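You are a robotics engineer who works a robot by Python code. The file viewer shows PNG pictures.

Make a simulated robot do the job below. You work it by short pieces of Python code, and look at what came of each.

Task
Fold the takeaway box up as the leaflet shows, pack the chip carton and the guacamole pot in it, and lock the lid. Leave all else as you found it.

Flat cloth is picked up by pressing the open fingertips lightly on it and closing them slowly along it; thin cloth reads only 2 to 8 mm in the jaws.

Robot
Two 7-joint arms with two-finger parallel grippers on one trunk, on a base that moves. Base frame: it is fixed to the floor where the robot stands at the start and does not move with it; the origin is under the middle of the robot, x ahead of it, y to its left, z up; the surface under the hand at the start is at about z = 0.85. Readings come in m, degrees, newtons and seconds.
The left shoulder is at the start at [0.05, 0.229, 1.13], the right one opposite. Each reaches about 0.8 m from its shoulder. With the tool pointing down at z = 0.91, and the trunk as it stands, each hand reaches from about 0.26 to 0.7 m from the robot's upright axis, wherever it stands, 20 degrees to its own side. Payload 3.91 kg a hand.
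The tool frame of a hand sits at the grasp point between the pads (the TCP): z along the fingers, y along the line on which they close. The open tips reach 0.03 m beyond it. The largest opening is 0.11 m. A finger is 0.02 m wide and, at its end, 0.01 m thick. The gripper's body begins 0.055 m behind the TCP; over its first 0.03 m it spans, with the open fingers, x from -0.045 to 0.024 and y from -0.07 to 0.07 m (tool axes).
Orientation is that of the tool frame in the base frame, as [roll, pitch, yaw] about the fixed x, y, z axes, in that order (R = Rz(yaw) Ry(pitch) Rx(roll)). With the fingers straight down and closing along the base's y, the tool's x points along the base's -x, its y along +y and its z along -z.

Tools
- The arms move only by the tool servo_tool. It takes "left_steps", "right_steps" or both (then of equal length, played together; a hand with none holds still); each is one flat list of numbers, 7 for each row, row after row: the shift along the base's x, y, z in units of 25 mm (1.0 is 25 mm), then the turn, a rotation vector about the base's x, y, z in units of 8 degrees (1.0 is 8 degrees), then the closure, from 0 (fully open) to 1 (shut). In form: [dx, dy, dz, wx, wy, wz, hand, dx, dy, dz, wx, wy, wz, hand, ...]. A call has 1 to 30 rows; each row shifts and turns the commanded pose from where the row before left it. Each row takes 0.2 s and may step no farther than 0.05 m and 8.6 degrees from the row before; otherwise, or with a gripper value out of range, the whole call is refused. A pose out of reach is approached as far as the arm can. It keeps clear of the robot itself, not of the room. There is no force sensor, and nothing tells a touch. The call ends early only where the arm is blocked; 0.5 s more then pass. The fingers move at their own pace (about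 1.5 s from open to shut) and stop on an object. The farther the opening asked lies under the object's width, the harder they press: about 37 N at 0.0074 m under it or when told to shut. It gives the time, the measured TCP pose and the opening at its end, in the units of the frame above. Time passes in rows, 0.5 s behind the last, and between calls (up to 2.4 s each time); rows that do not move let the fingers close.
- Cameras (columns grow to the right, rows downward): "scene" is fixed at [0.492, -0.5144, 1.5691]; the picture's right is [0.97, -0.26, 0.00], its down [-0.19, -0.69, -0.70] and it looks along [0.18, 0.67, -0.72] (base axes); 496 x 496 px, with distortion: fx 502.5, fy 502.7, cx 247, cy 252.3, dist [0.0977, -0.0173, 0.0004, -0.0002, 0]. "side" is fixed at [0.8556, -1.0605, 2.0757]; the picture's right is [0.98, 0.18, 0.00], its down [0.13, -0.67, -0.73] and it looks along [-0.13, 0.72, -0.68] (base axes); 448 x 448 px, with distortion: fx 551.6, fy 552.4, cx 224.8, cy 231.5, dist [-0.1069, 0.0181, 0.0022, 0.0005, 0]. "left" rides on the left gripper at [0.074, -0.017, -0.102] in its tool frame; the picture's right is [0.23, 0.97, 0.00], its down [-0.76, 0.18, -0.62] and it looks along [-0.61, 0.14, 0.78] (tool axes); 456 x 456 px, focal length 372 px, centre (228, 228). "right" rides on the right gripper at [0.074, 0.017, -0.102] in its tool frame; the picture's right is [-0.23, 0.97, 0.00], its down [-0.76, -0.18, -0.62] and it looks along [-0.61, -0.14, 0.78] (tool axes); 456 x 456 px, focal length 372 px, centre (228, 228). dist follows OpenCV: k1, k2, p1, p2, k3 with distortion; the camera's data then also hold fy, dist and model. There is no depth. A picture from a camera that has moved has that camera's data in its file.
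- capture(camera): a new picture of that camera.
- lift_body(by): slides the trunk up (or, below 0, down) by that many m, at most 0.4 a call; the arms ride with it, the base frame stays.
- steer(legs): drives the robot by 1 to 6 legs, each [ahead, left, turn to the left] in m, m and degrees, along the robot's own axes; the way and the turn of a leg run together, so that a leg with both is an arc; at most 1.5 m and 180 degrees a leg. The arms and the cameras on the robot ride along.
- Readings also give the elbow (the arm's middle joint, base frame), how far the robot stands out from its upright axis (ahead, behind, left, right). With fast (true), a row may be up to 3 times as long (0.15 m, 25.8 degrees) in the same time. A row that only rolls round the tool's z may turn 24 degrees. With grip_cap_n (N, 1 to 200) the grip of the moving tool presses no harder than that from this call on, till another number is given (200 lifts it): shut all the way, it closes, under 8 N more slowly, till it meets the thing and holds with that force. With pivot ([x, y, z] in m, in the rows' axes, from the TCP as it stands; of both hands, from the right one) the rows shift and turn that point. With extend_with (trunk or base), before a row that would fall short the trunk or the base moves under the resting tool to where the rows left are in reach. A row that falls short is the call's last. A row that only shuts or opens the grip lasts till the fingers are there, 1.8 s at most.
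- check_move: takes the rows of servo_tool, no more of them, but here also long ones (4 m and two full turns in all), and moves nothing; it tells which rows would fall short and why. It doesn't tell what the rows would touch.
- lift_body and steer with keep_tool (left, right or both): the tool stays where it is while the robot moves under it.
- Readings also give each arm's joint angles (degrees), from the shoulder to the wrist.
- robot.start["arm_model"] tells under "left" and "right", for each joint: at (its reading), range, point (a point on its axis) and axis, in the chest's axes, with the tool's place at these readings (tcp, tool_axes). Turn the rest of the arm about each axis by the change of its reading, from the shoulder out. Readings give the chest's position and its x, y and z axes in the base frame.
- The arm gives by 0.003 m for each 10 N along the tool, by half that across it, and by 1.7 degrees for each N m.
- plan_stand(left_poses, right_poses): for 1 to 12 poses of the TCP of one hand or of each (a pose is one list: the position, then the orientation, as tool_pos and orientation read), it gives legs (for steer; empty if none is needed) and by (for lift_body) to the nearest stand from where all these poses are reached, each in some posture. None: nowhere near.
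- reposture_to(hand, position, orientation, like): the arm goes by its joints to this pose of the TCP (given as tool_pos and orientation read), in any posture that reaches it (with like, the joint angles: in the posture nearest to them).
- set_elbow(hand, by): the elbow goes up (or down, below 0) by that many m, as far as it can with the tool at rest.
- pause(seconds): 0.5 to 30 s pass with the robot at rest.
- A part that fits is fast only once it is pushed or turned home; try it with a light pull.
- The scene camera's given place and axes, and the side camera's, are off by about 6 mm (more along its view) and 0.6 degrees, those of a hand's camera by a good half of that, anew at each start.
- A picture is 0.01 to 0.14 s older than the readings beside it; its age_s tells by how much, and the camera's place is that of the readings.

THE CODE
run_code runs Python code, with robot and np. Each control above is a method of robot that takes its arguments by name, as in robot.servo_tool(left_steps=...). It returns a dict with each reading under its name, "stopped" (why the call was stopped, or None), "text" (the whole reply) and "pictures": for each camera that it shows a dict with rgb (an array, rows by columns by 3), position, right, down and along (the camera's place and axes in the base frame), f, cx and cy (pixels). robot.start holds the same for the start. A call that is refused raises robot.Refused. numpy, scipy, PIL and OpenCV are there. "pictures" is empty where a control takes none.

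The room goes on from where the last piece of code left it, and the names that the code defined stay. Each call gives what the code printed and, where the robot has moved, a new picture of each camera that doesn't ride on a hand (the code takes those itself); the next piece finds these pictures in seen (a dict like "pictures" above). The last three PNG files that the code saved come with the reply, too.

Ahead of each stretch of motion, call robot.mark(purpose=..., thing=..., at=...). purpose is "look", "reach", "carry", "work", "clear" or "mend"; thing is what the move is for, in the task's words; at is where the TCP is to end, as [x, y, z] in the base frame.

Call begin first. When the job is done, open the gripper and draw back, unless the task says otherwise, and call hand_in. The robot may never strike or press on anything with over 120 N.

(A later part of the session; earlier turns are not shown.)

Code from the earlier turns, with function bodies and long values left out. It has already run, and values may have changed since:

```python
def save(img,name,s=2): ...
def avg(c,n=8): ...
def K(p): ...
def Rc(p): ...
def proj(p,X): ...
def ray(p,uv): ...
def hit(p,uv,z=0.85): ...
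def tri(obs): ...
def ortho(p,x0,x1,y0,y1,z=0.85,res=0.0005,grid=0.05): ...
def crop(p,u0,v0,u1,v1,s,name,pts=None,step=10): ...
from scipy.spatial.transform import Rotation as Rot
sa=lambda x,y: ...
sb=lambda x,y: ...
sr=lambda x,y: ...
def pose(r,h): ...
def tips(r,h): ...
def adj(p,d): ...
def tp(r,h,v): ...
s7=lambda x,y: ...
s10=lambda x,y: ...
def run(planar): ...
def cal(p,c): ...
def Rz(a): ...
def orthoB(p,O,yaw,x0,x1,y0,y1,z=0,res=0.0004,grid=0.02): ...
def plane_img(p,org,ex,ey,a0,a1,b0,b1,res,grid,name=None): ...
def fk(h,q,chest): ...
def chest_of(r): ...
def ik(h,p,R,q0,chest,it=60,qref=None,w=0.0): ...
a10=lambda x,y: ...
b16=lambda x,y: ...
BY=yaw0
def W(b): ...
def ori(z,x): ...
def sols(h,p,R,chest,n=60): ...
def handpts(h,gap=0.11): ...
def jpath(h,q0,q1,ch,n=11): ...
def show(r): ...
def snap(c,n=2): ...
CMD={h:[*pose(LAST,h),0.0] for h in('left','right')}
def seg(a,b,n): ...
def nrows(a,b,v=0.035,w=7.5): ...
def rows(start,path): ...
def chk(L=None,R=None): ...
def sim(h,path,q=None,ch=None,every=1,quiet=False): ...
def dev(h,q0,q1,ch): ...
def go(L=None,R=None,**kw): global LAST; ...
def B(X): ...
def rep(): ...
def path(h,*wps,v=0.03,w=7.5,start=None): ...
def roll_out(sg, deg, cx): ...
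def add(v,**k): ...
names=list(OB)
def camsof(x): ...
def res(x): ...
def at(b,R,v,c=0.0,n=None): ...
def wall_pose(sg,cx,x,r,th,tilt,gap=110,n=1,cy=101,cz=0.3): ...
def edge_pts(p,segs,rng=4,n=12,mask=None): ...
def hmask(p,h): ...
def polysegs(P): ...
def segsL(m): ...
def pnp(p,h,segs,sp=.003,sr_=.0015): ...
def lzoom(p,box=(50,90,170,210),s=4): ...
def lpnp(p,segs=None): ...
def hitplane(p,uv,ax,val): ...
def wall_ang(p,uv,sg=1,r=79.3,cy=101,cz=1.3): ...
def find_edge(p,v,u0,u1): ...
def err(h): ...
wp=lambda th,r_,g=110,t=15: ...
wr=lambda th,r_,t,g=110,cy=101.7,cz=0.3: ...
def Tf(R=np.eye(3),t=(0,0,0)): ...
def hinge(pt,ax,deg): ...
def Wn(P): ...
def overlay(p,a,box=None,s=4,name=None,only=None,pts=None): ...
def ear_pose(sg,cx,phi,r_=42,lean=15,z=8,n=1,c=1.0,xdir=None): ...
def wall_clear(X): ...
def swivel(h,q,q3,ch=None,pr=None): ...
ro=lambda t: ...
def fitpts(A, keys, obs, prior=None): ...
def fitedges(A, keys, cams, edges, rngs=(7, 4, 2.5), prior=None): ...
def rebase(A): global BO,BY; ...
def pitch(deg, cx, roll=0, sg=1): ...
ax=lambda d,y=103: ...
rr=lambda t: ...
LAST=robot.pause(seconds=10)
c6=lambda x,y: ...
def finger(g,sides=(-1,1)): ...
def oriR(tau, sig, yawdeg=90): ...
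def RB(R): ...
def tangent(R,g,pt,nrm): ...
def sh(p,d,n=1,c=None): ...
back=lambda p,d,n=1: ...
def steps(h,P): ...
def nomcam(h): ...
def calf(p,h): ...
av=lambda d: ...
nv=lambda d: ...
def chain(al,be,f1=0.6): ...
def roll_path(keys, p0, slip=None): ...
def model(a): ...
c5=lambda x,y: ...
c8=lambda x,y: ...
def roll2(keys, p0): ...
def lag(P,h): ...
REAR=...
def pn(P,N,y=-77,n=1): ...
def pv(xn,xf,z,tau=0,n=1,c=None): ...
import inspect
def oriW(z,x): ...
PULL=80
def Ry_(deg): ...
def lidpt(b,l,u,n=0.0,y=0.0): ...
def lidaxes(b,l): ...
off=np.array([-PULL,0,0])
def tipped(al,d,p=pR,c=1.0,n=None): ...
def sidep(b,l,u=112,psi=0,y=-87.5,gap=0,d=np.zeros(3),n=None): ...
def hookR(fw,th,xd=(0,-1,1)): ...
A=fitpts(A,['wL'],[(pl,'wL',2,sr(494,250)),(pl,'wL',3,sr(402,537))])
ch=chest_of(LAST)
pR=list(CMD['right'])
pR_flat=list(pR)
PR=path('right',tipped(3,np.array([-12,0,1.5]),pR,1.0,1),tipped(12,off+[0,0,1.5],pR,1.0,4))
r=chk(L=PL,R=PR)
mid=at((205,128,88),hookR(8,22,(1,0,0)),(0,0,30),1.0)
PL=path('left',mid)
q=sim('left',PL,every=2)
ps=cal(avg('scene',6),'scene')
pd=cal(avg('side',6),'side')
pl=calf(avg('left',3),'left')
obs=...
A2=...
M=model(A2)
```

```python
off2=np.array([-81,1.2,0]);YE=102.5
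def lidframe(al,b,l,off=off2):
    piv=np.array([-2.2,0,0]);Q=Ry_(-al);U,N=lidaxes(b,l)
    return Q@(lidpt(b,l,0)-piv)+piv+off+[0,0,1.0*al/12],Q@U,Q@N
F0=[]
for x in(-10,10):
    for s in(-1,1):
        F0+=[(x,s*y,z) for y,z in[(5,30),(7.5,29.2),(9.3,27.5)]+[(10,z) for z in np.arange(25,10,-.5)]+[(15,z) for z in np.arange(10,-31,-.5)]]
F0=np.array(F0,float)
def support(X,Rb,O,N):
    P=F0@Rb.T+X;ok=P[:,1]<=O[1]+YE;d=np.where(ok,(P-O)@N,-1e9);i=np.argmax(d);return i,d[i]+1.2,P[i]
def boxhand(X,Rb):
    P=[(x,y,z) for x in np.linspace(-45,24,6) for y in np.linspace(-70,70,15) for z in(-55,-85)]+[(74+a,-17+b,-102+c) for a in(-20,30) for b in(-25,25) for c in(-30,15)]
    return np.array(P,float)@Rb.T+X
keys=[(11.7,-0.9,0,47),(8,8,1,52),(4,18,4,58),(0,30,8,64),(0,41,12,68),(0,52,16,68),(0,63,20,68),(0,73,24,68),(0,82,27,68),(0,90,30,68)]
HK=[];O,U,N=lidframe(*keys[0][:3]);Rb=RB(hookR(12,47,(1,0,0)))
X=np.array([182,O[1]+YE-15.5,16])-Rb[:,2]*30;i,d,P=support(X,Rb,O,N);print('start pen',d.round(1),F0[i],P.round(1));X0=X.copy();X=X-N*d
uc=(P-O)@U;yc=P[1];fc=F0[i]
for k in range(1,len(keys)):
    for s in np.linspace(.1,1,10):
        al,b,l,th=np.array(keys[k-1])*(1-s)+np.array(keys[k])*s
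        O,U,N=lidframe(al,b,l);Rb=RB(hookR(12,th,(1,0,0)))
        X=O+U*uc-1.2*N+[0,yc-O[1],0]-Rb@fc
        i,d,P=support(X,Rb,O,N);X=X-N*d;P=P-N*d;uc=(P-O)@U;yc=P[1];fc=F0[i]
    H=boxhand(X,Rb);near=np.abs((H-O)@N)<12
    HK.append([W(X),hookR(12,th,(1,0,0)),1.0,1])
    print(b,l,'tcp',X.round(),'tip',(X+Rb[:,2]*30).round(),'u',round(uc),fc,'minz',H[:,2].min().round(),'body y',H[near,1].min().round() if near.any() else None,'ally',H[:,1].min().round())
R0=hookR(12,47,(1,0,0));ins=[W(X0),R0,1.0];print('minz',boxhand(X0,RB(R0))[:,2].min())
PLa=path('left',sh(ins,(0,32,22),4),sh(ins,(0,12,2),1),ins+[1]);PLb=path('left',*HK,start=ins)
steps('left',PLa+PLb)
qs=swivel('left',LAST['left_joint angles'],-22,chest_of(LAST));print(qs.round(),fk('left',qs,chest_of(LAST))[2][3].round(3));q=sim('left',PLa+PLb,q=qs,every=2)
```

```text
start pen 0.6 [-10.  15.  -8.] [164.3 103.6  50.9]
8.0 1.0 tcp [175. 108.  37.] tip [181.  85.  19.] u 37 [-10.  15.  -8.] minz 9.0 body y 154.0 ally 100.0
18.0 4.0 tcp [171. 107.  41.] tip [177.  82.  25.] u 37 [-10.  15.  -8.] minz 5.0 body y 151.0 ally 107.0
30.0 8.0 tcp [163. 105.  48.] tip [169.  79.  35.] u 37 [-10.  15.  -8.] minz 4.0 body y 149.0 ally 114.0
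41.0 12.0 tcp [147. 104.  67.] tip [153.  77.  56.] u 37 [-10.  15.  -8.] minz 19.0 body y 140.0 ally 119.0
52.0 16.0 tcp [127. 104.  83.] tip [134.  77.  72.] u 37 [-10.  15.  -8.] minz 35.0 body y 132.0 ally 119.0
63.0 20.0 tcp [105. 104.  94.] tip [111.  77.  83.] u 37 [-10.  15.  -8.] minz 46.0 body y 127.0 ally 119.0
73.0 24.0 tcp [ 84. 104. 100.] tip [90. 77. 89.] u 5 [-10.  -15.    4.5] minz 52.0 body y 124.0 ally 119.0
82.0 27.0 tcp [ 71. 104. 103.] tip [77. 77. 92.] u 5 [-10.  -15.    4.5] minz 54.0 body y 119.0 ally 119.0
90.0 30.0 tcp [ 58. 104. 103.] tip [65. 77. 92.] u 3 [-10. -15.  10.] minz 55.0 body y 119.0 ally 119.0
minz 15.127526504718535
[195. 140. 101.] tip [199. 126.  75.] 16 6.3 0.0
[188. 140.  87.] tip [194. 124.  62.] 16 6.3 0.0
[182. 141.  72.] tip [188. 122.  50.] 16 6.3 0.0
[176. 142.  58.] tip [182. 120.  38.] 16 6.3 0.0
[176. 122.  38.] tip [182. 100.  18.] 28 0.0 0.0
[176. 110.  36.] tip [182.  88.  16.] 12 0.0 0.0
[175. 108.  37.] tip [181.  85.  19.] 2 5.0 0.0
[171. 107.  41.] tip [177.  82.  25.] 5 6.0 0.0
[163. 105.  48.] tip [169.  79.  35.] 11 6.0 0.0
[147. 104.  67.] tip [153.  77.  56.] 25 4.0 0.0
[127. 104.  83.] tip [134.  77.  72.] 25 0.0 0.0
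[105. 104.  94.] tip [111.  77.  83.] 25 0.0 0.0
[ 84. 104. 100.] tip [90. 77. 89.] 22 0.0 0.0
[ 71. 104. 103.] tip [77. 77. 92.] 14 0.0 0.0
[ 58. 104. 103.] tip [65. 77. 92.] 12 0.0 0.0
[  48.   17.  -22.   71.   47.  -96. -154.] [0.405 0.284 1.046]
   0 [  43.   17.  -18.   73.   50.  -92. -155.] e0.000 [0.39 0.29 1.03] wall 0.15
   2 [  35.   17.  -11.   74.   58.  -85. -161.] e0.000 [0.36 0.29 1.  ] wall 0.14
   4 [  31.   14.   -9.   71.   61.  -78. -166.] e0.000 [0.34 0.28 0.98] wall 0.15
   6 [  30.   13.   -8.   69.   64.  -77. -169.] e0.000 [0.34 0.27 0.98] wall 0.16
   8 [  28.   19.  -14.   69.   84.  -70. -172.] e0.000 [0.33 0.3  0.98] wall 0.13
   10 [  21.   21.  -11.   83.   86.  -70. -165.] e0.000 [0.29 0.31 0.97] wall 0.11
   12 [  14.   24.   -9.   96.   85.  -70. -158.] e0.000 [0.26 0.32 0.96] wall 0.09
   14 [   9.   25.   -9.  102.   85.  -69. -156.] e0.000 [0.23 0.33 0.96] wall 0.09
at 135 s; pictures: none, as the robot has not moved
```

```python
FW=17
keys=[(11.7,-0.9,0,48),(7.5,10,1,50),(3.5,21,4,53),(0,32,8,57),(0,42,11,60),(0,53,14,62),(0,64,17,62),(0,74,20,62),(0,83,22,62),(0,90,24,62)]
HK=[];O,U,N=lidframe(*keys[0][:3]);R0=hookR(FW,48,(1,0,0));Rb=RB(R0)
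X=np.array([203,O[1]+YE-16.5,18])-Rb[:,2]*30;i,d,P=support(X,Rb,O,N);print('start pen',d.round(1),F0[i],P.round(1));X0=X.copy();X=X-N*d
uc=(P-O)@U;yc=P[1];fc=F0[i]
for k in range(1,len(keys)):
    for s in np.linspace(.1,1,10):
        al,b,l,th=np.array(keys[k-1])*(1-s)+np.array(keys[k])*s
        O,U,N=lidframe(al,b,l);Rb=RB(hookR(FW,th,(1,0,0)))
        X=O+U*uc-1.2*N+[0,yc-O[1],0]-Rb@fc
        i,d,P=support(X,Rb,O,N);X=X-N*d;P=P-N*d;uc=(P-O)@U;yc=P[1];fc=F0[i]
    H=boxhand(X,Rb);near=np.abs((H-O)@N)<12
    HK.append([W(X),hookR(FW,th,(1,0,0)),1.0,1])
    print(b,l,'tcp',X.round(),'tip',(X+Rb[:,2]*30).round(),'u',round(uc),fc,'minz',H[:,2].min().round(),'body y',H[near,1].min().round() if near.any() else None,'ally',H[:,1].min().round())
ins=[W(X0),R0,1.0];print('minz',boxhand(X0,RB(R0))[:,2].min())
PLa=path('left',sh(ins,(0,32,20),4),sh(ins,(0,13,1.5),1),ins+[1]);PLb=path('left',*HK,start=ins)
steps('left',PLa+PLb)
q=sim('left',PLa+PLb,q=qs,every=2)
```

```text
start pen -0.9 [-10.  15. -10.] [181.7 103.4  52.8]
10.0 1.0 tcp [192. 108.  44.] tip [201.  86.  26.] u 55 [-10.  15. -10.] minz 16.0 body y 151.0 ally 93.0
21.0 4.0 tcp [186. 107.  52.] tip [194.  84.  35.] u 55 [-10.  15. -10.] minz 20.0 body y 152.0 ally 97.0
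32.0 8.0 tcp [175. 106.  62.] tip [184.  82.  47.] u 55 [-10.  15. -10.] minz 25.0 body y 145.0 ally 101.0
42.0 11.0 tcp [158. 105.  82.] tip [166.  80.  68.] u 55 [-10.  15. -10.] minz 41.0 body y 142.0 ally 104.0
53.0 14.0 tcp [135. 105.  99.] tip [144.  79.  86.] u 55 [-10.  15. -10.] minz 56.0 body y 124.0 ally 107.0
64.0 17.0 tcp [109. 105. 112.] tip [118.  79.  98.] u 55 [-10.  15. -10.] minz 68.0 body y 121.0 ally 107.0
74.0 20.0 tcp [ 83. 105. 117.] tip [ 92.  79. 104.] u 55 [-10.  15. -10.] minz 74.0 body y 117.0 ally 107.0
83.0 22.0 tcp [ 64. 105. 119.] tip [ 73.  79. 106.] u 21 [-10.  -15.    6.5] minz 76.0 body y 110.0 ally 107.0
90.0 24.0 tcp [ 51. 105. 119.] tip [ 60.  79. 106.] u 21 [-10.  -15.    6.5] minz 76.0 body y 107.0 ally 107.0
minz 11.56718009755349
[199. 139. 101.] tip [205. 125.  75.] 15 6.9 0.0
[198. 140.  86.] tip [204. 123.  62.] 15 6.9 0.0
[196. 140.  72.] tip [204. 121.  50.] 15 6.9 0.0
[194. 141.  57.] tip [203. 119.  38.] 15 6.9 0.0
[194. 122.  39.] tip [203. 100.  19.] 27 0.0 0.0
[194. 109.  37.] tip [203.  87.  18.] 13 0.0 0.0
[192. 108.  44.] tip [201.  86.  26.] 7 2.0 0.0
[186. 107.  52.] tip [194.  84.  35.] 10 3.0 0.0
[175. 106.  62.] tip [184.  82.  47.] 15 4.0 0.0
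[158. 105.  82.] tip [166.  80.  68.] 26 3.0 0.0
[135. 105.  99.] tip [144.  79.  86.] 29 2.0 0.0
[109. 105. 112.] tip [118.  79.  98.] 29 0.0 0.0
[ 83. 105. 117.] tip [ 92.  79. 104.] 26 0.0 0.0
[ 64. 105. 119.] tip [ 73.  79. 106.] 19 0.0 0.0
[ 51. 105. 119.] tip [ 60.  79. 106.] 13 0.0 0.0
   0 [  43.   17.  -18.   73.   50.  -91. -155.] e0.000 [0.39 0.29 1.03] wall 0.15
   2 [  35.   17.  -11.   73.   57.  -81. -161.] e0.000 [0.36 0.29 1.  ] wall 0.14
   4 [  31.   14.   -9.   69.   60.  -73. -167.] e0.000 [0.34 0.27 0.98] wall 0.16
   6 [  31.   12.   -8.   70.   60.  -73. -166.] e0.000 [0.34 0.27 0.98] wall 0.16
   8 [  27.   12.   -5.   76.   66.  -74. -166.] e0.000 [0.32 0.27 0.97] wall 0.16
   10 [  20.   13.   -2.   90.   69.  -77. -159.] e0.000 [0.29 0.27 0.95] wall 0.15
   12 [  12.   14.   -1.  104.   68.  -79. -152.] e0.000 [0.25 0.28 0.94] wall 0.14
   14 [   6.   14.    0.  111.   68.  -79. -151.] e0.000 [0.22 0.28 0.94] wall 0.13
at 135 s; pictures: none, as the robot has not moved
```

```python
robot.mark(purpose='reach',thing='lid and back wall of the takeaway box',at=list(ins[0]))
r=robot.set_elbow(hand='left',by=-0.15);LAST=r;print(r['stopped']);rep()
q=sim('left',PLa+PLb,every=3)
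c=chk(L=PLa+PLb)
if 'every row is in reach' in c['text']:
    go(L=PLa)
    pl=calf(avg('left',3),'left');overlay(pl,A2,None,2,'a.png',only=['l','b','t','wL'])
    ps=cal(avg('scene',4),'scene');overlay(ps,A2,(100,180,380,430),4,'b.png',only=['l','b','t','wL'])
```

```text
None
L box [201.1 139.8 116.3] err [0.2 0.7 0.8] [ 0.3 -0.1 -0.2] gap 0.0 q [  52.   24.  -36.   71.   59.  -89. -148.] el [0.41 0.32 1.07]
R box [-87.1 -80.9  39.5] err [-1.2 -2.4 -0.6] [ 0.2  0.2 -0.2] gap 0.0089 q [  45.   30.  -78.  123. -140.   98.  -12.] el [ 0.37 -0.39  1.04]
t 137.3 chest [0.1198, -0.0262, 1.2319]
   0 [  48.   26.  -33.   73.   62.  -83. -150.] e0.000 [0.39 0.33 1.05] wall 0.11
   3 [  34.   25.  -22.   72.   74.  -67. -162.] e0.000 [0.34 0.33 1.01] wall 0.10
   6 [  33.   22.  -23.   71.   73.  -64. -162.] e0.000 [0.35 0.31 1.  ] wall 0.12
   9 [  26.   24.  -18.   82.   80.  -64. -159.] e0.000 [0.31 0.32 0.98] wall 0.10
   12 [  14.   30.  -14.  104.   79.  -63. -148.] e0.000 [0.26 0.35 0.97] wall 0.07
   14 [   9.   31.  -13.  111.   78.  -62. -145.] e0.000 [0.23 0.36 0.97] wall 0.05
every row is in reach
L box [194.6 111.3  36.1] err [ 0.4  2.8 -1.1] [ 0.1  0.  -0.1] gap 0.0 q [  34.   22.  -25.   69.   71.  -63. -162.] el [0.35 0.31 1.  ]
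R box [-87.3 -80.8  39.5] err [-1.4 -2.3 -0.6] [ 0.2  0.2 -0.2] gap 0.0089 q [  45.   30.  -78.  123. -140.   98.  -12.] el [ 0.37 -0.39  1.04]
t 138.9 chest [0.1196, -0.0261, 1.2319]
at 139 s; pictures: scene, side, a.png, b.png
```

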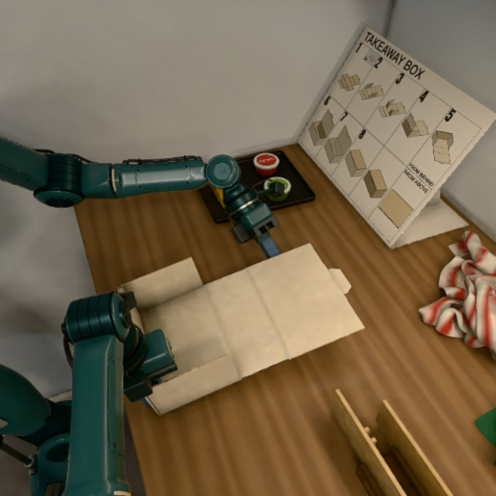

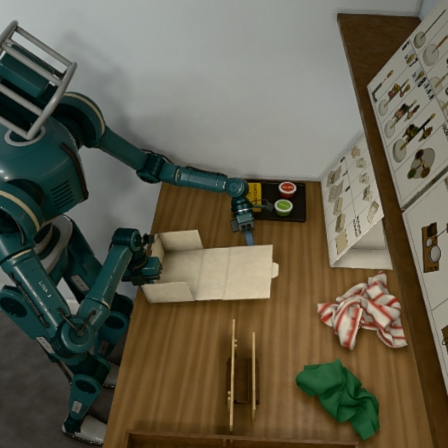

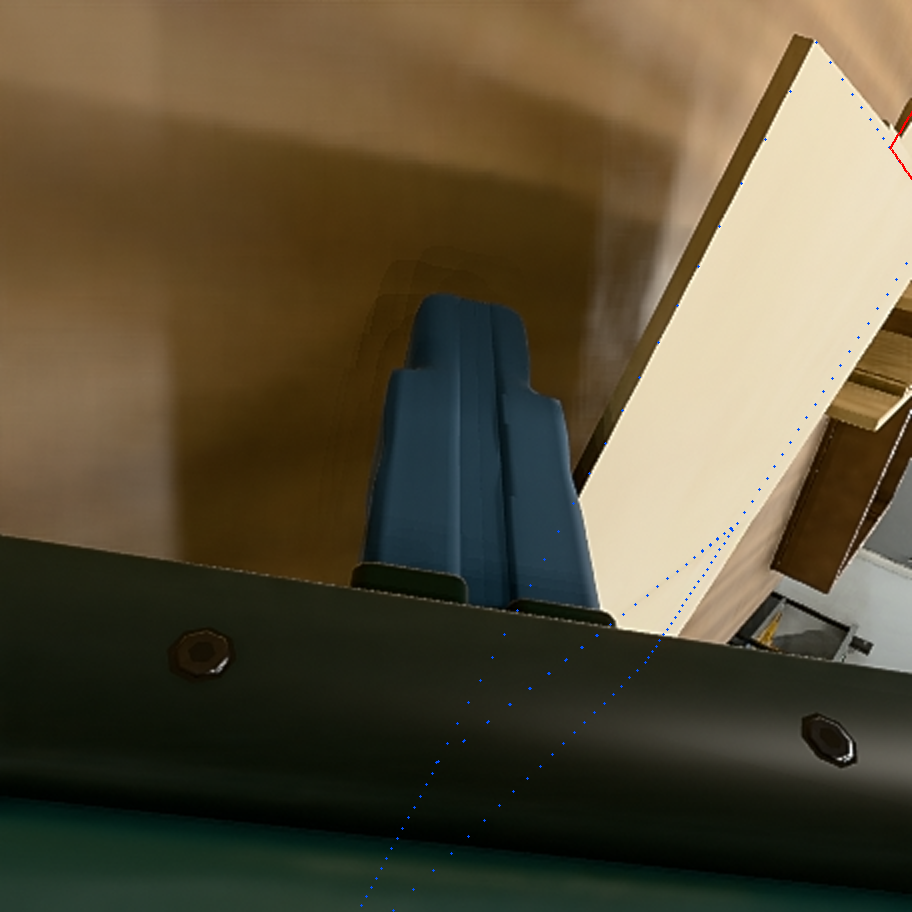

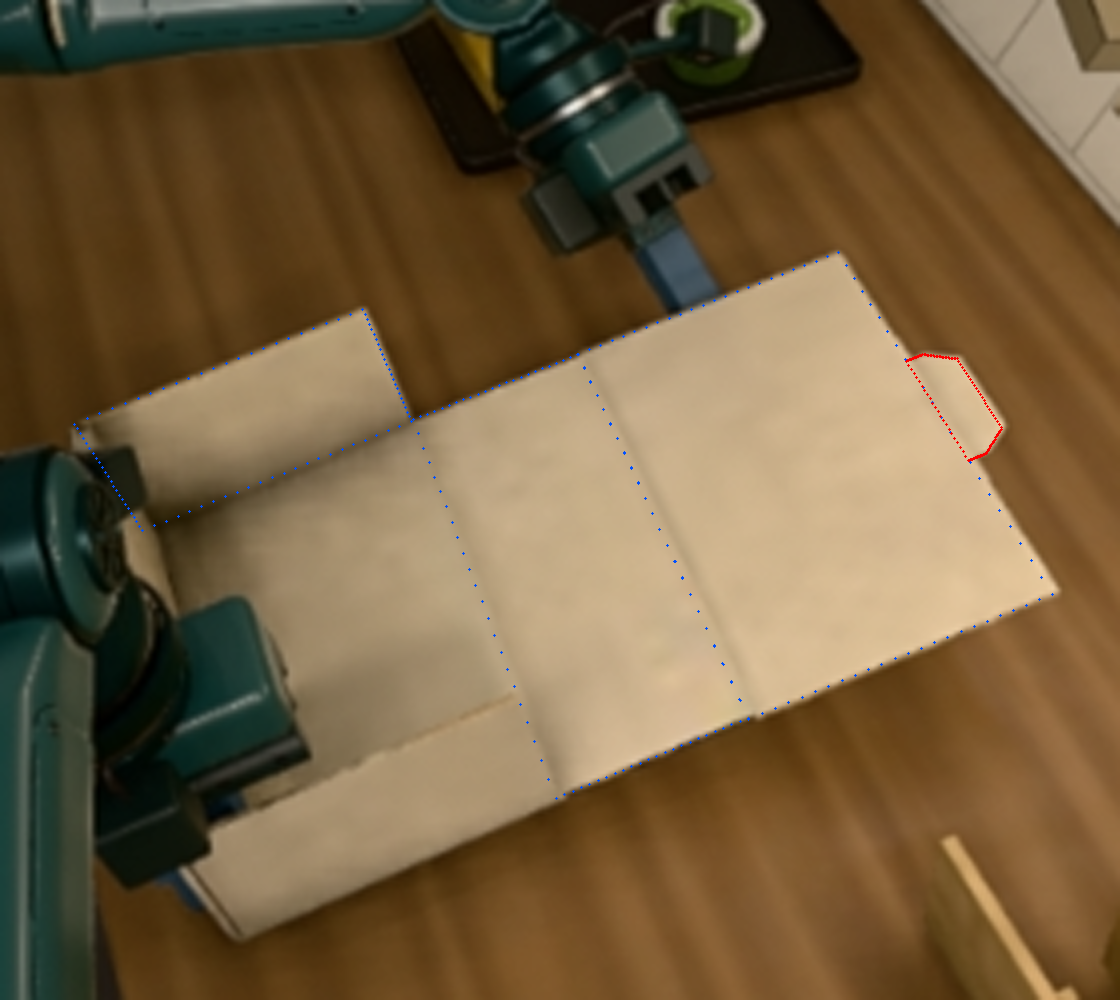

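```python
PR=path('right',tipped(7.5,off+[0,0,1.0],pR_flat,1.0,1),tipped(3.5,off+[0,0,0.5],pR_flat,1.0,1),tipped(0,off+[0,0,-0.3],pR_flat,1.0,1))
robot.mark(purpose='work',thing='back wall of the takeaway box',at=list(PLb[-1][0]))
go(L=PLb[:6],R=PR)
pl=calf(avg('left',3),'left');ps=cal(avg('scene',6),'scene');pd=cal(avg('side',6),'side')
A3=dict(A,dx=-81,dy=1.2,b=64,l=17,t=0)
A3=fitedges(A3,['dx','dy','yaw','b','l'],[ps,pd],[('l',2,3),('l',3,0),('b',3,0),('wR',0,1),('wL',2,3)],rngs=(7,4,2.5))
overlay(pl,A3,None,2,'a.png',only=['l','b','t','wL']);overlay(ps,A3,(100,180,380,430),4,'b.png',only=['l','b','t','wL','wR'])
```

```text
L box [110.2 107.7 110.9] err [ 1.4  3.1 -0.7] [0.3 0.2 0.2] gap 0.0 q [  18.   27.  -15.   98.   79.  -64. -150.] el [0.28 0.34 0.97]
R box [-79.3 -80.3  38.1] err [-1.5 -1.8 -0.1] [ 0.1 -0.4 -0. ] gap 0.0089 q [  47.   28.  -73.  115. -127.  100.  -17.] el [ 0.38 -0.38  1.04]
t 140.5 chest [0.1198, -0.0261, 1.2322]
{'dx': -82.22, 'dy': 1.33, 'yaw': -0.39, 'b': 67.86, 'l': 4.07} 133 med 0.38
at 140 s; pictures: scene, side, a.png, b.png
```

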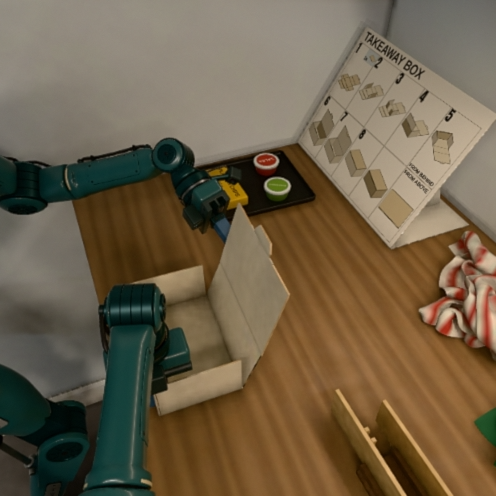

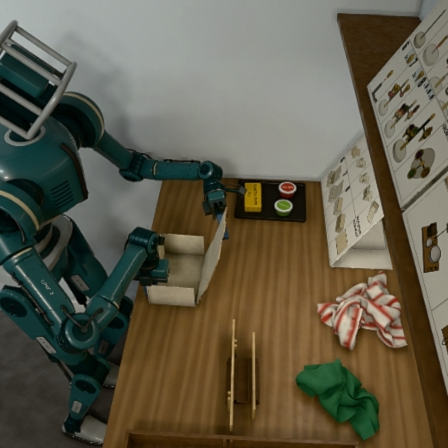

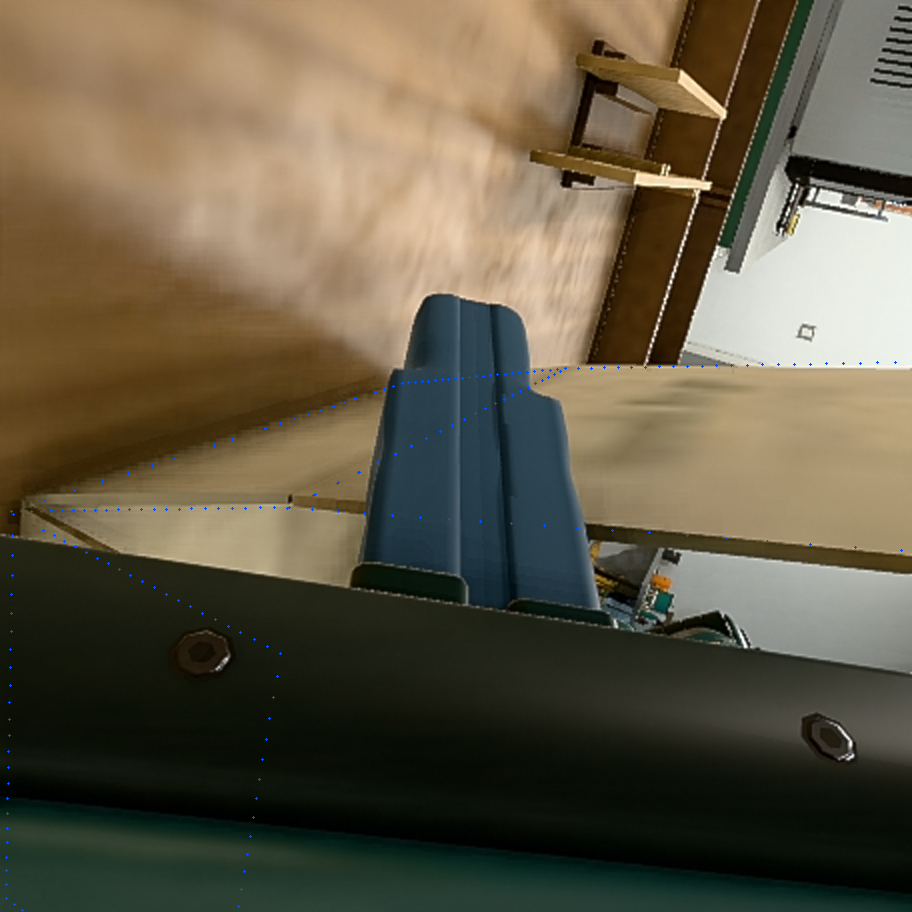

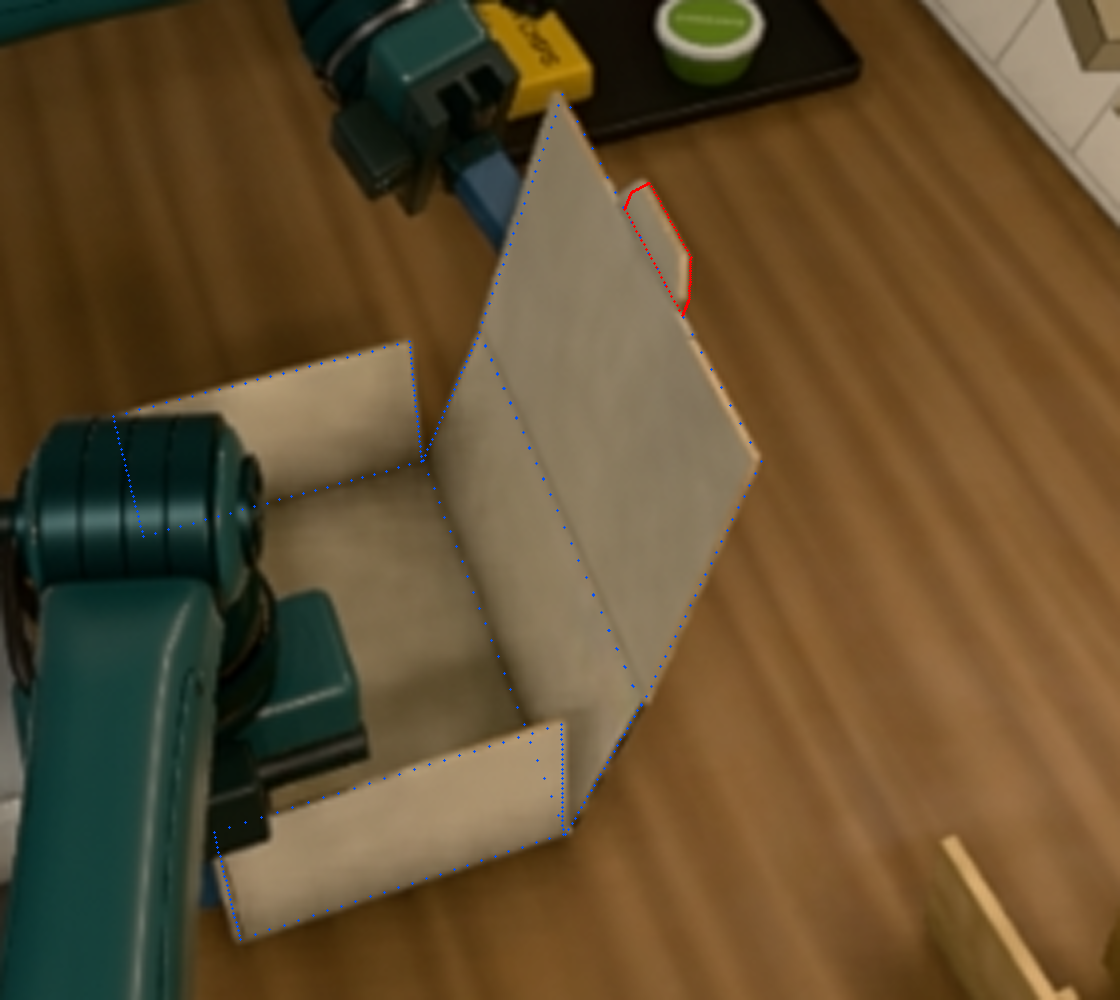

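```python
P=[sh(PLb[6],(0,0,1)),sh(PLb[7],(0,0,2)),sh(PLb[8],(2,0,2))]
go(L=P)
pl=calf(avg('left',3),'left');ps=cal(avg('scene',6),'scene');pd=cal(avg('side',6),'side')
A3=dict(A3,b=89,l=12)
overlay(pl,A3,None,2,'a.png',only=['l','b','t','wL']);overlay(ps,A3,(100,180,380,430),4,'b.png',only=['l','b','t','wL','wR'])
```

```text
L box [ 54.9 106.3 121.9] err [1.5 1.7 0.9] [0.3 0.2 0.2] gap 0.0 q [   9.   30.  -12.  111.   77.  -64. -144.] el [0.23 0.36 0.97]
R box [-79.8 -80.4  38. ] err [-2.  -1.9 -0.2] [ 0.3 -0.6  0.3] gap 0.0089 q [  47.   28.  -74.  115. -127.   99.  -17.] el [ 0.38 -0.38  1.04]
t 141.7 chest [0.1197, -0.0261, 1.2317]
at 142 s; pictures: scene, side, a.png, b.png
```

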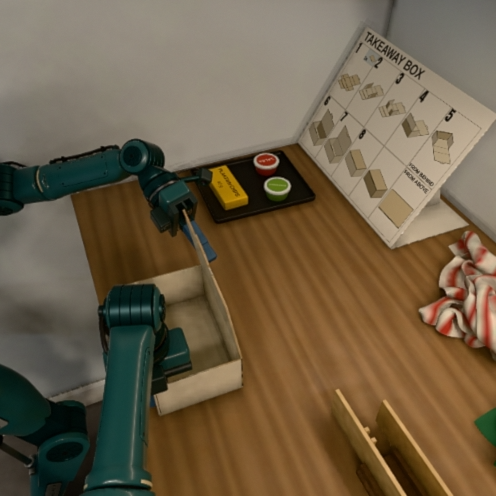

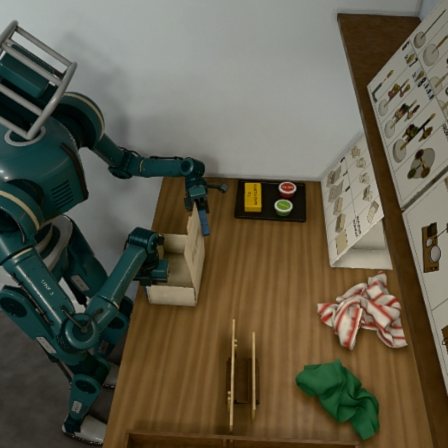

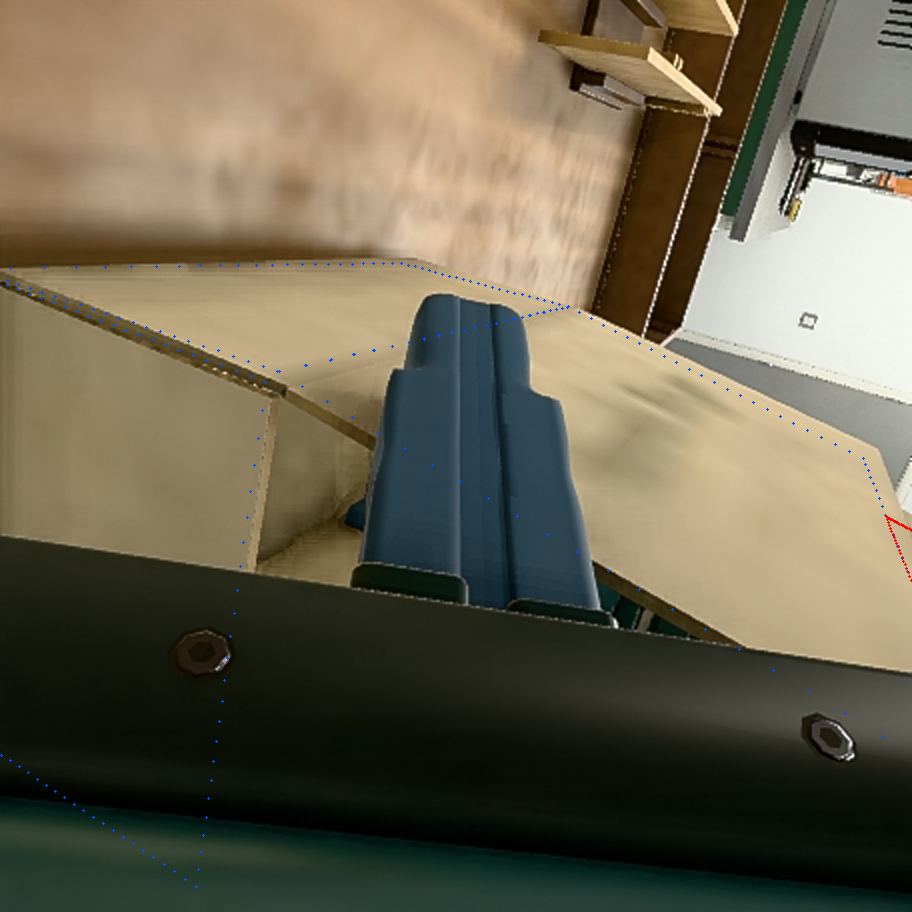

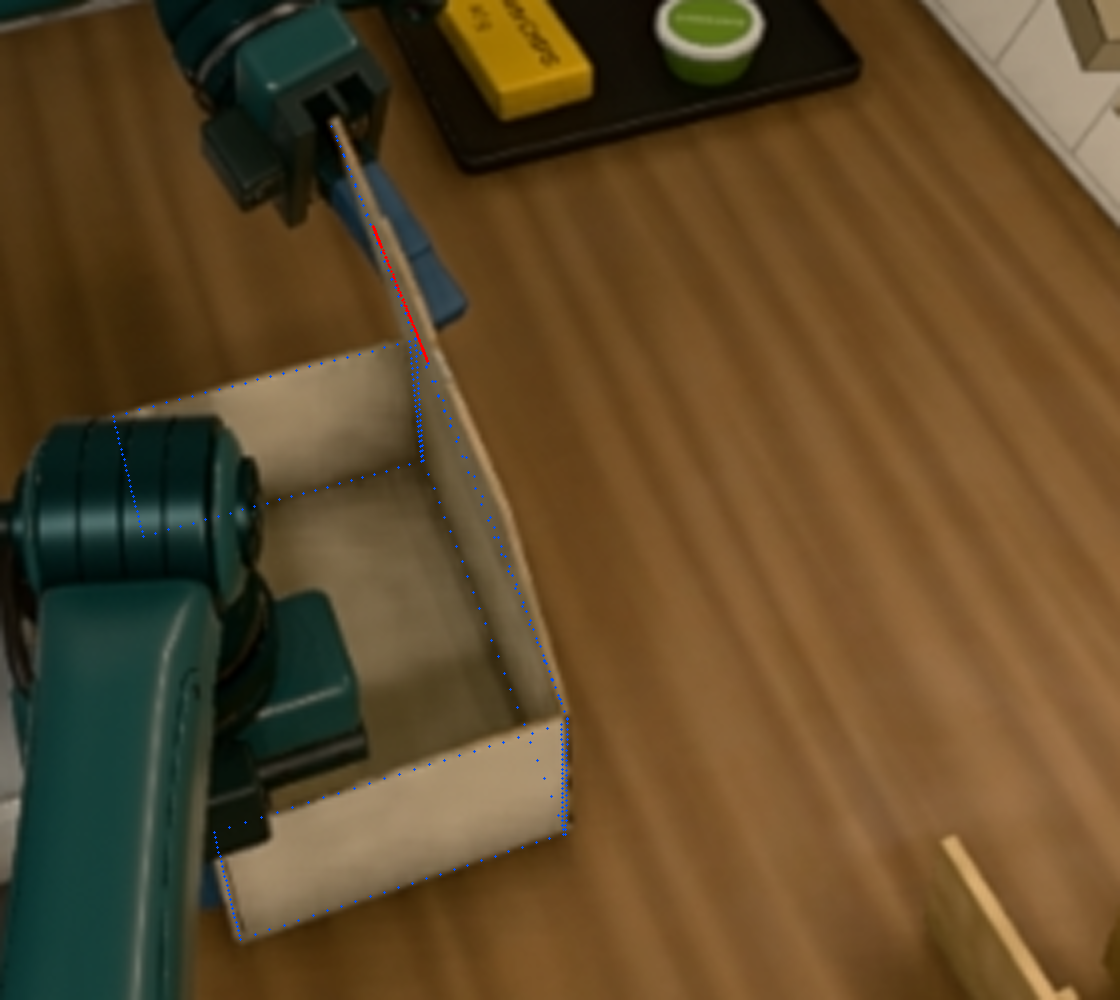

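```python
ch=chest_of(LAST)
cc=np.array([[0.6568,0.3217],[0.7102,0.3299],[0.690,0.4578],[0.6357,0.4473]]);cen=cc.mean(0);ax=(cc[2]+cc[3]-cc[0]-cc[1]);ax/=np.linalg.norm(ax);print(cen,np.degrees(np.arctan2(ax[1],ax[0])))
def cartR(ax,t=8):
    a=np.r_[ax,0];return oriW(a*np.sin(np.radians(t))+[0,0,-np.cos(np.radians(t))],a)
Rc=cartR(ax);gc=1-76/110
pre_c=[np.r_[cen-ax*0.015,0.965],Rc,gc]
e4=sh(PLb[4],(0,0,1));e3=sh(PLb[3],(-6,6,9))
PL=path('left',sh(PLb[6],(-2,0,1.5)),sh(PLb[5],(0,0,1)),e4,e3,sh(e3,(2,34,14),1),pre_c)
print(len(PL));q=sim('left',PL,every=2)
for p in PL[4::2]:
    X=handpts('left',0.076)@p[1].T+p[0];print(B(p[0]).round(),'minz',X[:,2].min().round(3),'wall',round(wall_clear(X),3),'miny',min(B(x)[1] for x in X).round())
g=[np.r_[cen,0.891],Rc,gc];q=sim('left',path('left',g,start=pre_c),q=q);print(wall_clear(handpts('left',0.076)@Rc.T+g[0]))
pR=CMD['right'];offb=np.array([-82,1,0])
preR=sidep(54,3,u=105,psi=0,y=-140,gap=40,d=offb)
PR=path('right',pR[:3]+[4],sh(pR,(0,0,2),1,c=1-30/110),sh(pR,(0,0,45),1,c=1-30/110),sh(pR,(0,-3,84),1,c=1-30/110),[W((-45,-120,150)),Rz(BY)@Rot.from_euler('x',22,degrees=True).as_matrix()@Rz(BY).T@pR[1],1-40/110],preR)
print(len(PR),B(preR[0]).round(),preR[0].round(3));q=sim('right',PR,every=2)
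for p in PR[6::2]:
    X=handpts('right',0.04)@p[1].T+p[0];print(B(p[0]).round(),'minz',X[:,2].min().round(3),'maxx',X[:,0].max().round(3))
```

```text
[0.673175 0.389175] 99.25328137454912
19
   0 [  14.   29.  -13.  105.   78.  -64. -147.] e0.000 [0.25 0.35 0.97] wall 0.07
   2 [  22.   25.  -16.   90.   80.  -65. -155.] e0.000 [0.29 0.33 0.98] wall 0.09
   4 [  25.   28.  -14.   85.   83.  -68. -159.] e0.000 [0.3  0.34 0.99] wall 0.08
   6 [  25.   33.  -14.   90.   74.  -68. -140.] e0.000 [0.3  0.37 1.  ] wall 0.06
   8 [  26.   36.  -15.   93.   65.  -71. -122.] e0.000 [0.3  0.38 1.01] wall 0.04
   10 [  29.   38.  -17.   93.   58.  -78. -108.] e0.000 [0.31 0.39 1.02] wall 0.04
   12 [ 34.  38. -19.  91.  52. -86. -96.] e0.000 [0.32 0.39 1.04] wall 0.04
   14 [ 39.  38. -22.  85.  47. -94. -87.] e0.000 [0.34 0.39 1.05] wall 0.04
   16 [  45.   37.  -25.   77.   42. -102.  -80.] e0.000 [0.36 0.38 1.07] wall 0.05
   18 [  52.   35.  -29.   65.   37. -108.  -76.] e0.000 [0.39 0.37 1.09] wall 0.06
[154. 145. 105.] minz 0.899 wall 0.222 miny 94.0
[158. 177. 106.] minz 0.901 wall 0.185 miny 124.0
[162. 208. 108.] minz 0.904 wall 0.153 miny 158.0
[166. 240. 109.] minz 0.907 wall 0.128 miny 186.0
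[170. 271. 110.] minz 0.913 wall 0.108 miny 210.0
[174. 303. 111.] minz 0.92 wall 0.093 miny 239.0
[178. 334. 113.] minz 0.927 wall 0.081 miny 273.0
[182. 366. 114.] minz 0.934 wall 0.066 miny 297.0
   0 [  50.   35.  -29.   63.   37. -104.  -77.] e0.000 [0.38 0.37 1.08] wall 0.06
   1 [  49.   34.  -29.   61.   36. -101.  -77.] e0.000 [0.38 0.37 1.07] wall 0.06
   2 [ 48.  34. -30.  58.  36. -97. -78.] e0.000 [0.38 0.37 1.07] wall 0.07
0.05073876953559885
20 [ 155. -169.  155.] [ 0.697 -0.161  1.006]
   0 [  47.   27.  -73.  114. -127.  100.  -17.] e0.000 [ 0.38 -0.38  1.04] wall 0.81
   2 [  47.   27.  -73.  114. -127.  100.  -17.] e0.000 [ 0.38 -0.38  1.04] wall 0.81
   4 [  47.   27.  -73.  115. -127.  100.  -17.] e0.000 [ 0.38 -0.38  1.04] wall 0.81
   6 [  53.   26.  -66.  121. -116.  110.  -12.] e0.000 [ 0.4  -0.37  1.07] wall 0.81
   8 [  49.   36.  -55.  121. -108.   99.  -23.] e0.000 [ 0.37 -0.43  1.07] wall 0.85
   10 [ 45.  41. -47. 114. -98.  89. -34.] e0.000 [ 0.35 -0.45  1.07] wall 0.87
   12 [ 43.  39. -41. 101. -87.  85. -42.] e0.000 [ 0.35 -0.44  1.06] wall 0.86
   14 [ 42.  35. -37.  86. -77.  85. -49.] e0.000 [ 0.36 -0.42  1.05] wall 0.85
   16 [ 44.  29. -33.  68. -68.  87. -56.] e0.000 [ 0.37 -0.39  1.04] wall 0.82
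   18 [ 49.  21. -30.  47. -61.  92. -62.] e0.000 [ 0.4  -0.36  1.05] wall 0.79
   19 [ 53.  17. -28.  32. -58.  96. -66.] e0.000 [ 0.42 -0.34  1.07] wall 0.77
[-78. -82. 122.] minz 0.943 maxx 0.536
[ -56. -107.  141.] minz 0.96 maxx 0.563
[ -25. -125.  150.] minz 0.969 maxx 0.597
[  15. -135.  151.] minz 0.969 maxx 0.644
[  55. -145.  152.] minz 0.971 maxx 0.689
[  95. -154.  153.] minz 0.951 maxx 0.733
[ 135. -164.  154.] minz 0.931 maxx 0.779
at 142 s; pictures: none, as the robot has not moved
```

```python
LAST=robot.pause(seconds=15)
waitR=sidep(56,6,u=115,psi=0,y=-150,gap=40,d=offb+[-85,0,0])
PR=path('right',pR[:3]+[4],sh(pR,(0,0,2),1,c=1-30/110),sh(pR,(0,0,45),1,c=1-30/110),sh(pR,(0,-3,84),1,c=1-30/110),[W((-50,-115,152)),Rz(BY)@Rot.from_euler('x',22,degrees=True).as_matrix()@Rz(BY).T@pR[1],1-40/110],waitR)
c=chk(L=PL,R=PR)
if 'every row is in reach' in c['text']:
    robot.mark(purpose='reach',thing='chip carton',at=list(pre_c[0]))
    go(L=PL,R=PR)
    pl=calf(avg('left',4),'left');ps=cal(avg('scene',6),'scene');pd=cal(avg('side',6),'side');pr=calf(avg('right',3),'right')
    overlay(pl,None,None,2,'a.png',pts=np.c_[cc,np.full(4,0.8785)]);save(pr['rgb'],'b.png')
```

```text
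every row is in reach
L box [183.7 366.6 113.8] err [1.4 0.8 0. ] [-0.1 -0.3  0.1] gap 0.0756 q [  52.   35.  -29.   65.   38. -107.  -76.] el [0.39 0.37 1.09]
R box [  63.5 -180.8  169.1] err [-0.8 -1.8 -0.8] [-0.1 -0.2 -0.1] gap 0.0407 q [ 37.  38. -38.  73. -40.  79. -63.] el [ 0.33 -0.44  1.04]
t 161.2 chest [0.1197, -0.0261, 1.2318]
Traceback (most recent call last):
  File "code87", line 8, in <module>
    pl=calf(avg('left',4),'left');ps=cal(avg('scene',6),'scene');pd=cal(avg('side',6),'side');pr=calf(avg('right',3),'right')
  File "code54", line 22, in calf
    def calf(p,h): return adj(p,CF[h])
                          ~~~^^^^^^^^^
  File "code5", line 3, in adj
    q=dict(p);R=Rot.from_rotvec(d[3:6]).as_matrix()@Rc(p)
                                                    ~~^^^
TypeError: 'numpy.ndarray' object is not callable
at 161 s; pictures: scene, side
```

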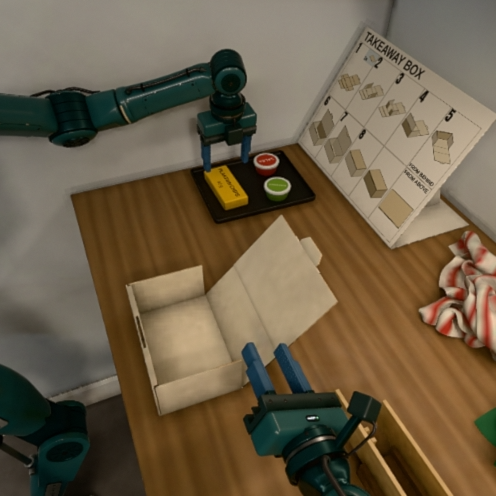

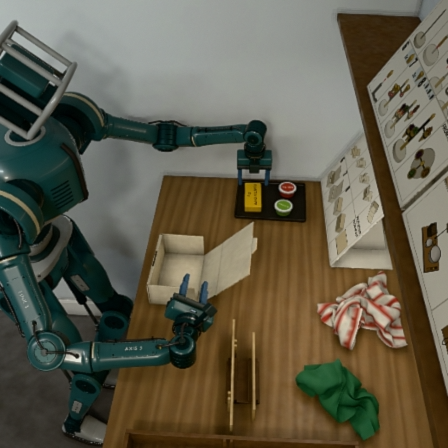

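```python
Rcart=Rc
import linecache,types,re
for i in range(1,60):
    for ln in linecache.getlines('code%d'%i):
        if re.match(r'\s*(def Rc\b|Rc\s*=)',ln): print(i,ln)
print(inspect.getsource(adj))
G=dict(globals());used={}
for n,f in G.items():
    if isinstance(f,types.FunctionType) and f.__code__.co_filename.startswith('code'):
        def names(c):
            o=set(c.co_names)
            for k in c.co_consts:
                if isinstance(k,types.CodeType): o|=names(k)
            return o
        for m in names(f.__code__):
            if m in G and not callable(G[m]) and not isinstance(G[m],types.ModuleType): used.setdefault(m,[]).append(n)
print(used)
```

```text
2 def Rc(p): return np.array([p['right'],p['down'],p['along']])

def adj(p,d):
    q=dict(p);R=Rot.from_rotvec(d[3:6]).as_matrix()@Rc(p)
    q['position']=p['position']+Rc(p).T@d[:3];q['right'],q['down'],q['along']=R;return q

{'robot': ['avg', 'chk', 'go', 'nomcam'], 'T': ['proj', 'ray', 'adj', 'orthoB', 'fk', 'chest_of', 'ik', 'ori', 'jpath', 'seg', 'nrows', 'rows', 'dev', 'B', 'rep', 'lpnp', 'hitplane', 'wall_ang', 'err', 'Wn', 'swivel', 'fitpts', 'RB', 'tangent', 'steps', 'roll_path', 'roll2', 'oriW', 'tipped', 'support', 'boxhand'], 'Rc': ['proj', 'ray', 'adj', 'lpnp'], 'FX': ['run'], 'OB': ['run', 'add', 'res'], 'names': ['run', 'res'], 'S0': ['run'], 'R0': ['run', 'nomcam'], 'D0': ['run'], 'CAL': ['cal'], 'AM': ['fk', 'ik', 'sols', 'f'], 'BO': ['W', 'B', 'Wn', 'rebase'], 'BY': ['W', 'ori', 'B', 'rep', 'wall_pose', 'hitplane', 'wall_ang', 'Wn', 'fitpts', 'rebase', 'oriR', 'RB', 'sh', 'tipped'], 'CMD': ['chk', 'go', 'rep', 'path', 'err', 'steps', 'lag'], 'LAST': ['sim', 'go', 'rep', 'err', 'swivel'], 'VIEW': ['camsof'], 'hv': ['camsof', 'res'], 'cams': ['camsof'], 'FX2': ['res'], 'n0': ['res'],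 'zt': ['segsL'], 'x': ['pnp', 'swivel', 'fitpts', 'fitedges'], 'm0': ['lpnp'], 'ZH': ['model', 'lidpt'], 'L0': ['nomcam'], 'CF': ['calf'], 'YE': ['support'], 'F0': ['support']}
at 161 s; pictures: none, as the robot has not moved
```

```python
def Rc(p): return np.array([p['right'],p['down'],p['along']])
pl=calf(avg('left',4),'left');ps=cal(avg('scene',8),'scene');pd=cal(avg('side',8),'side');pr=calf(avg('right',3),'right')
overlay(pl,None,None,2,'a.png',pts=np.c_[cc,np.full(4,0.8785)])
A3=dict(A3,b=50,l=3)
A3=fitpts(A3,['b','l'],[(ps,'l',2,(282,215)),(ps,'l',3,(337,301))])
A3=fitedges(A3,['dx','dy','yaw','b','l','wL'],[ps,pd],[('l',2,3),('l',3,0),('l',1,2),('b',1,2),('b',3,0),('wR',0,1),('wL',2,3),('s',2,3)][:-1],rngs=(4,2.5))
overlay(pr,A3,None,2,'b.png');overlay(ps,A3,(110,200,350,430),4,'c.png')
```

```text
{'b': 46.24, 'l': -0.0} res [ 0.2 -0.4 -0.6  1.4]
{'dx': -81.58, 'dy': -0.59, 'yaw': 0.67, 'b': 46.39, 'l': -0.78, 'wL': 87.59} 165 med 0.11
at 161 s; pictures: a.png, b.png, c.png
```

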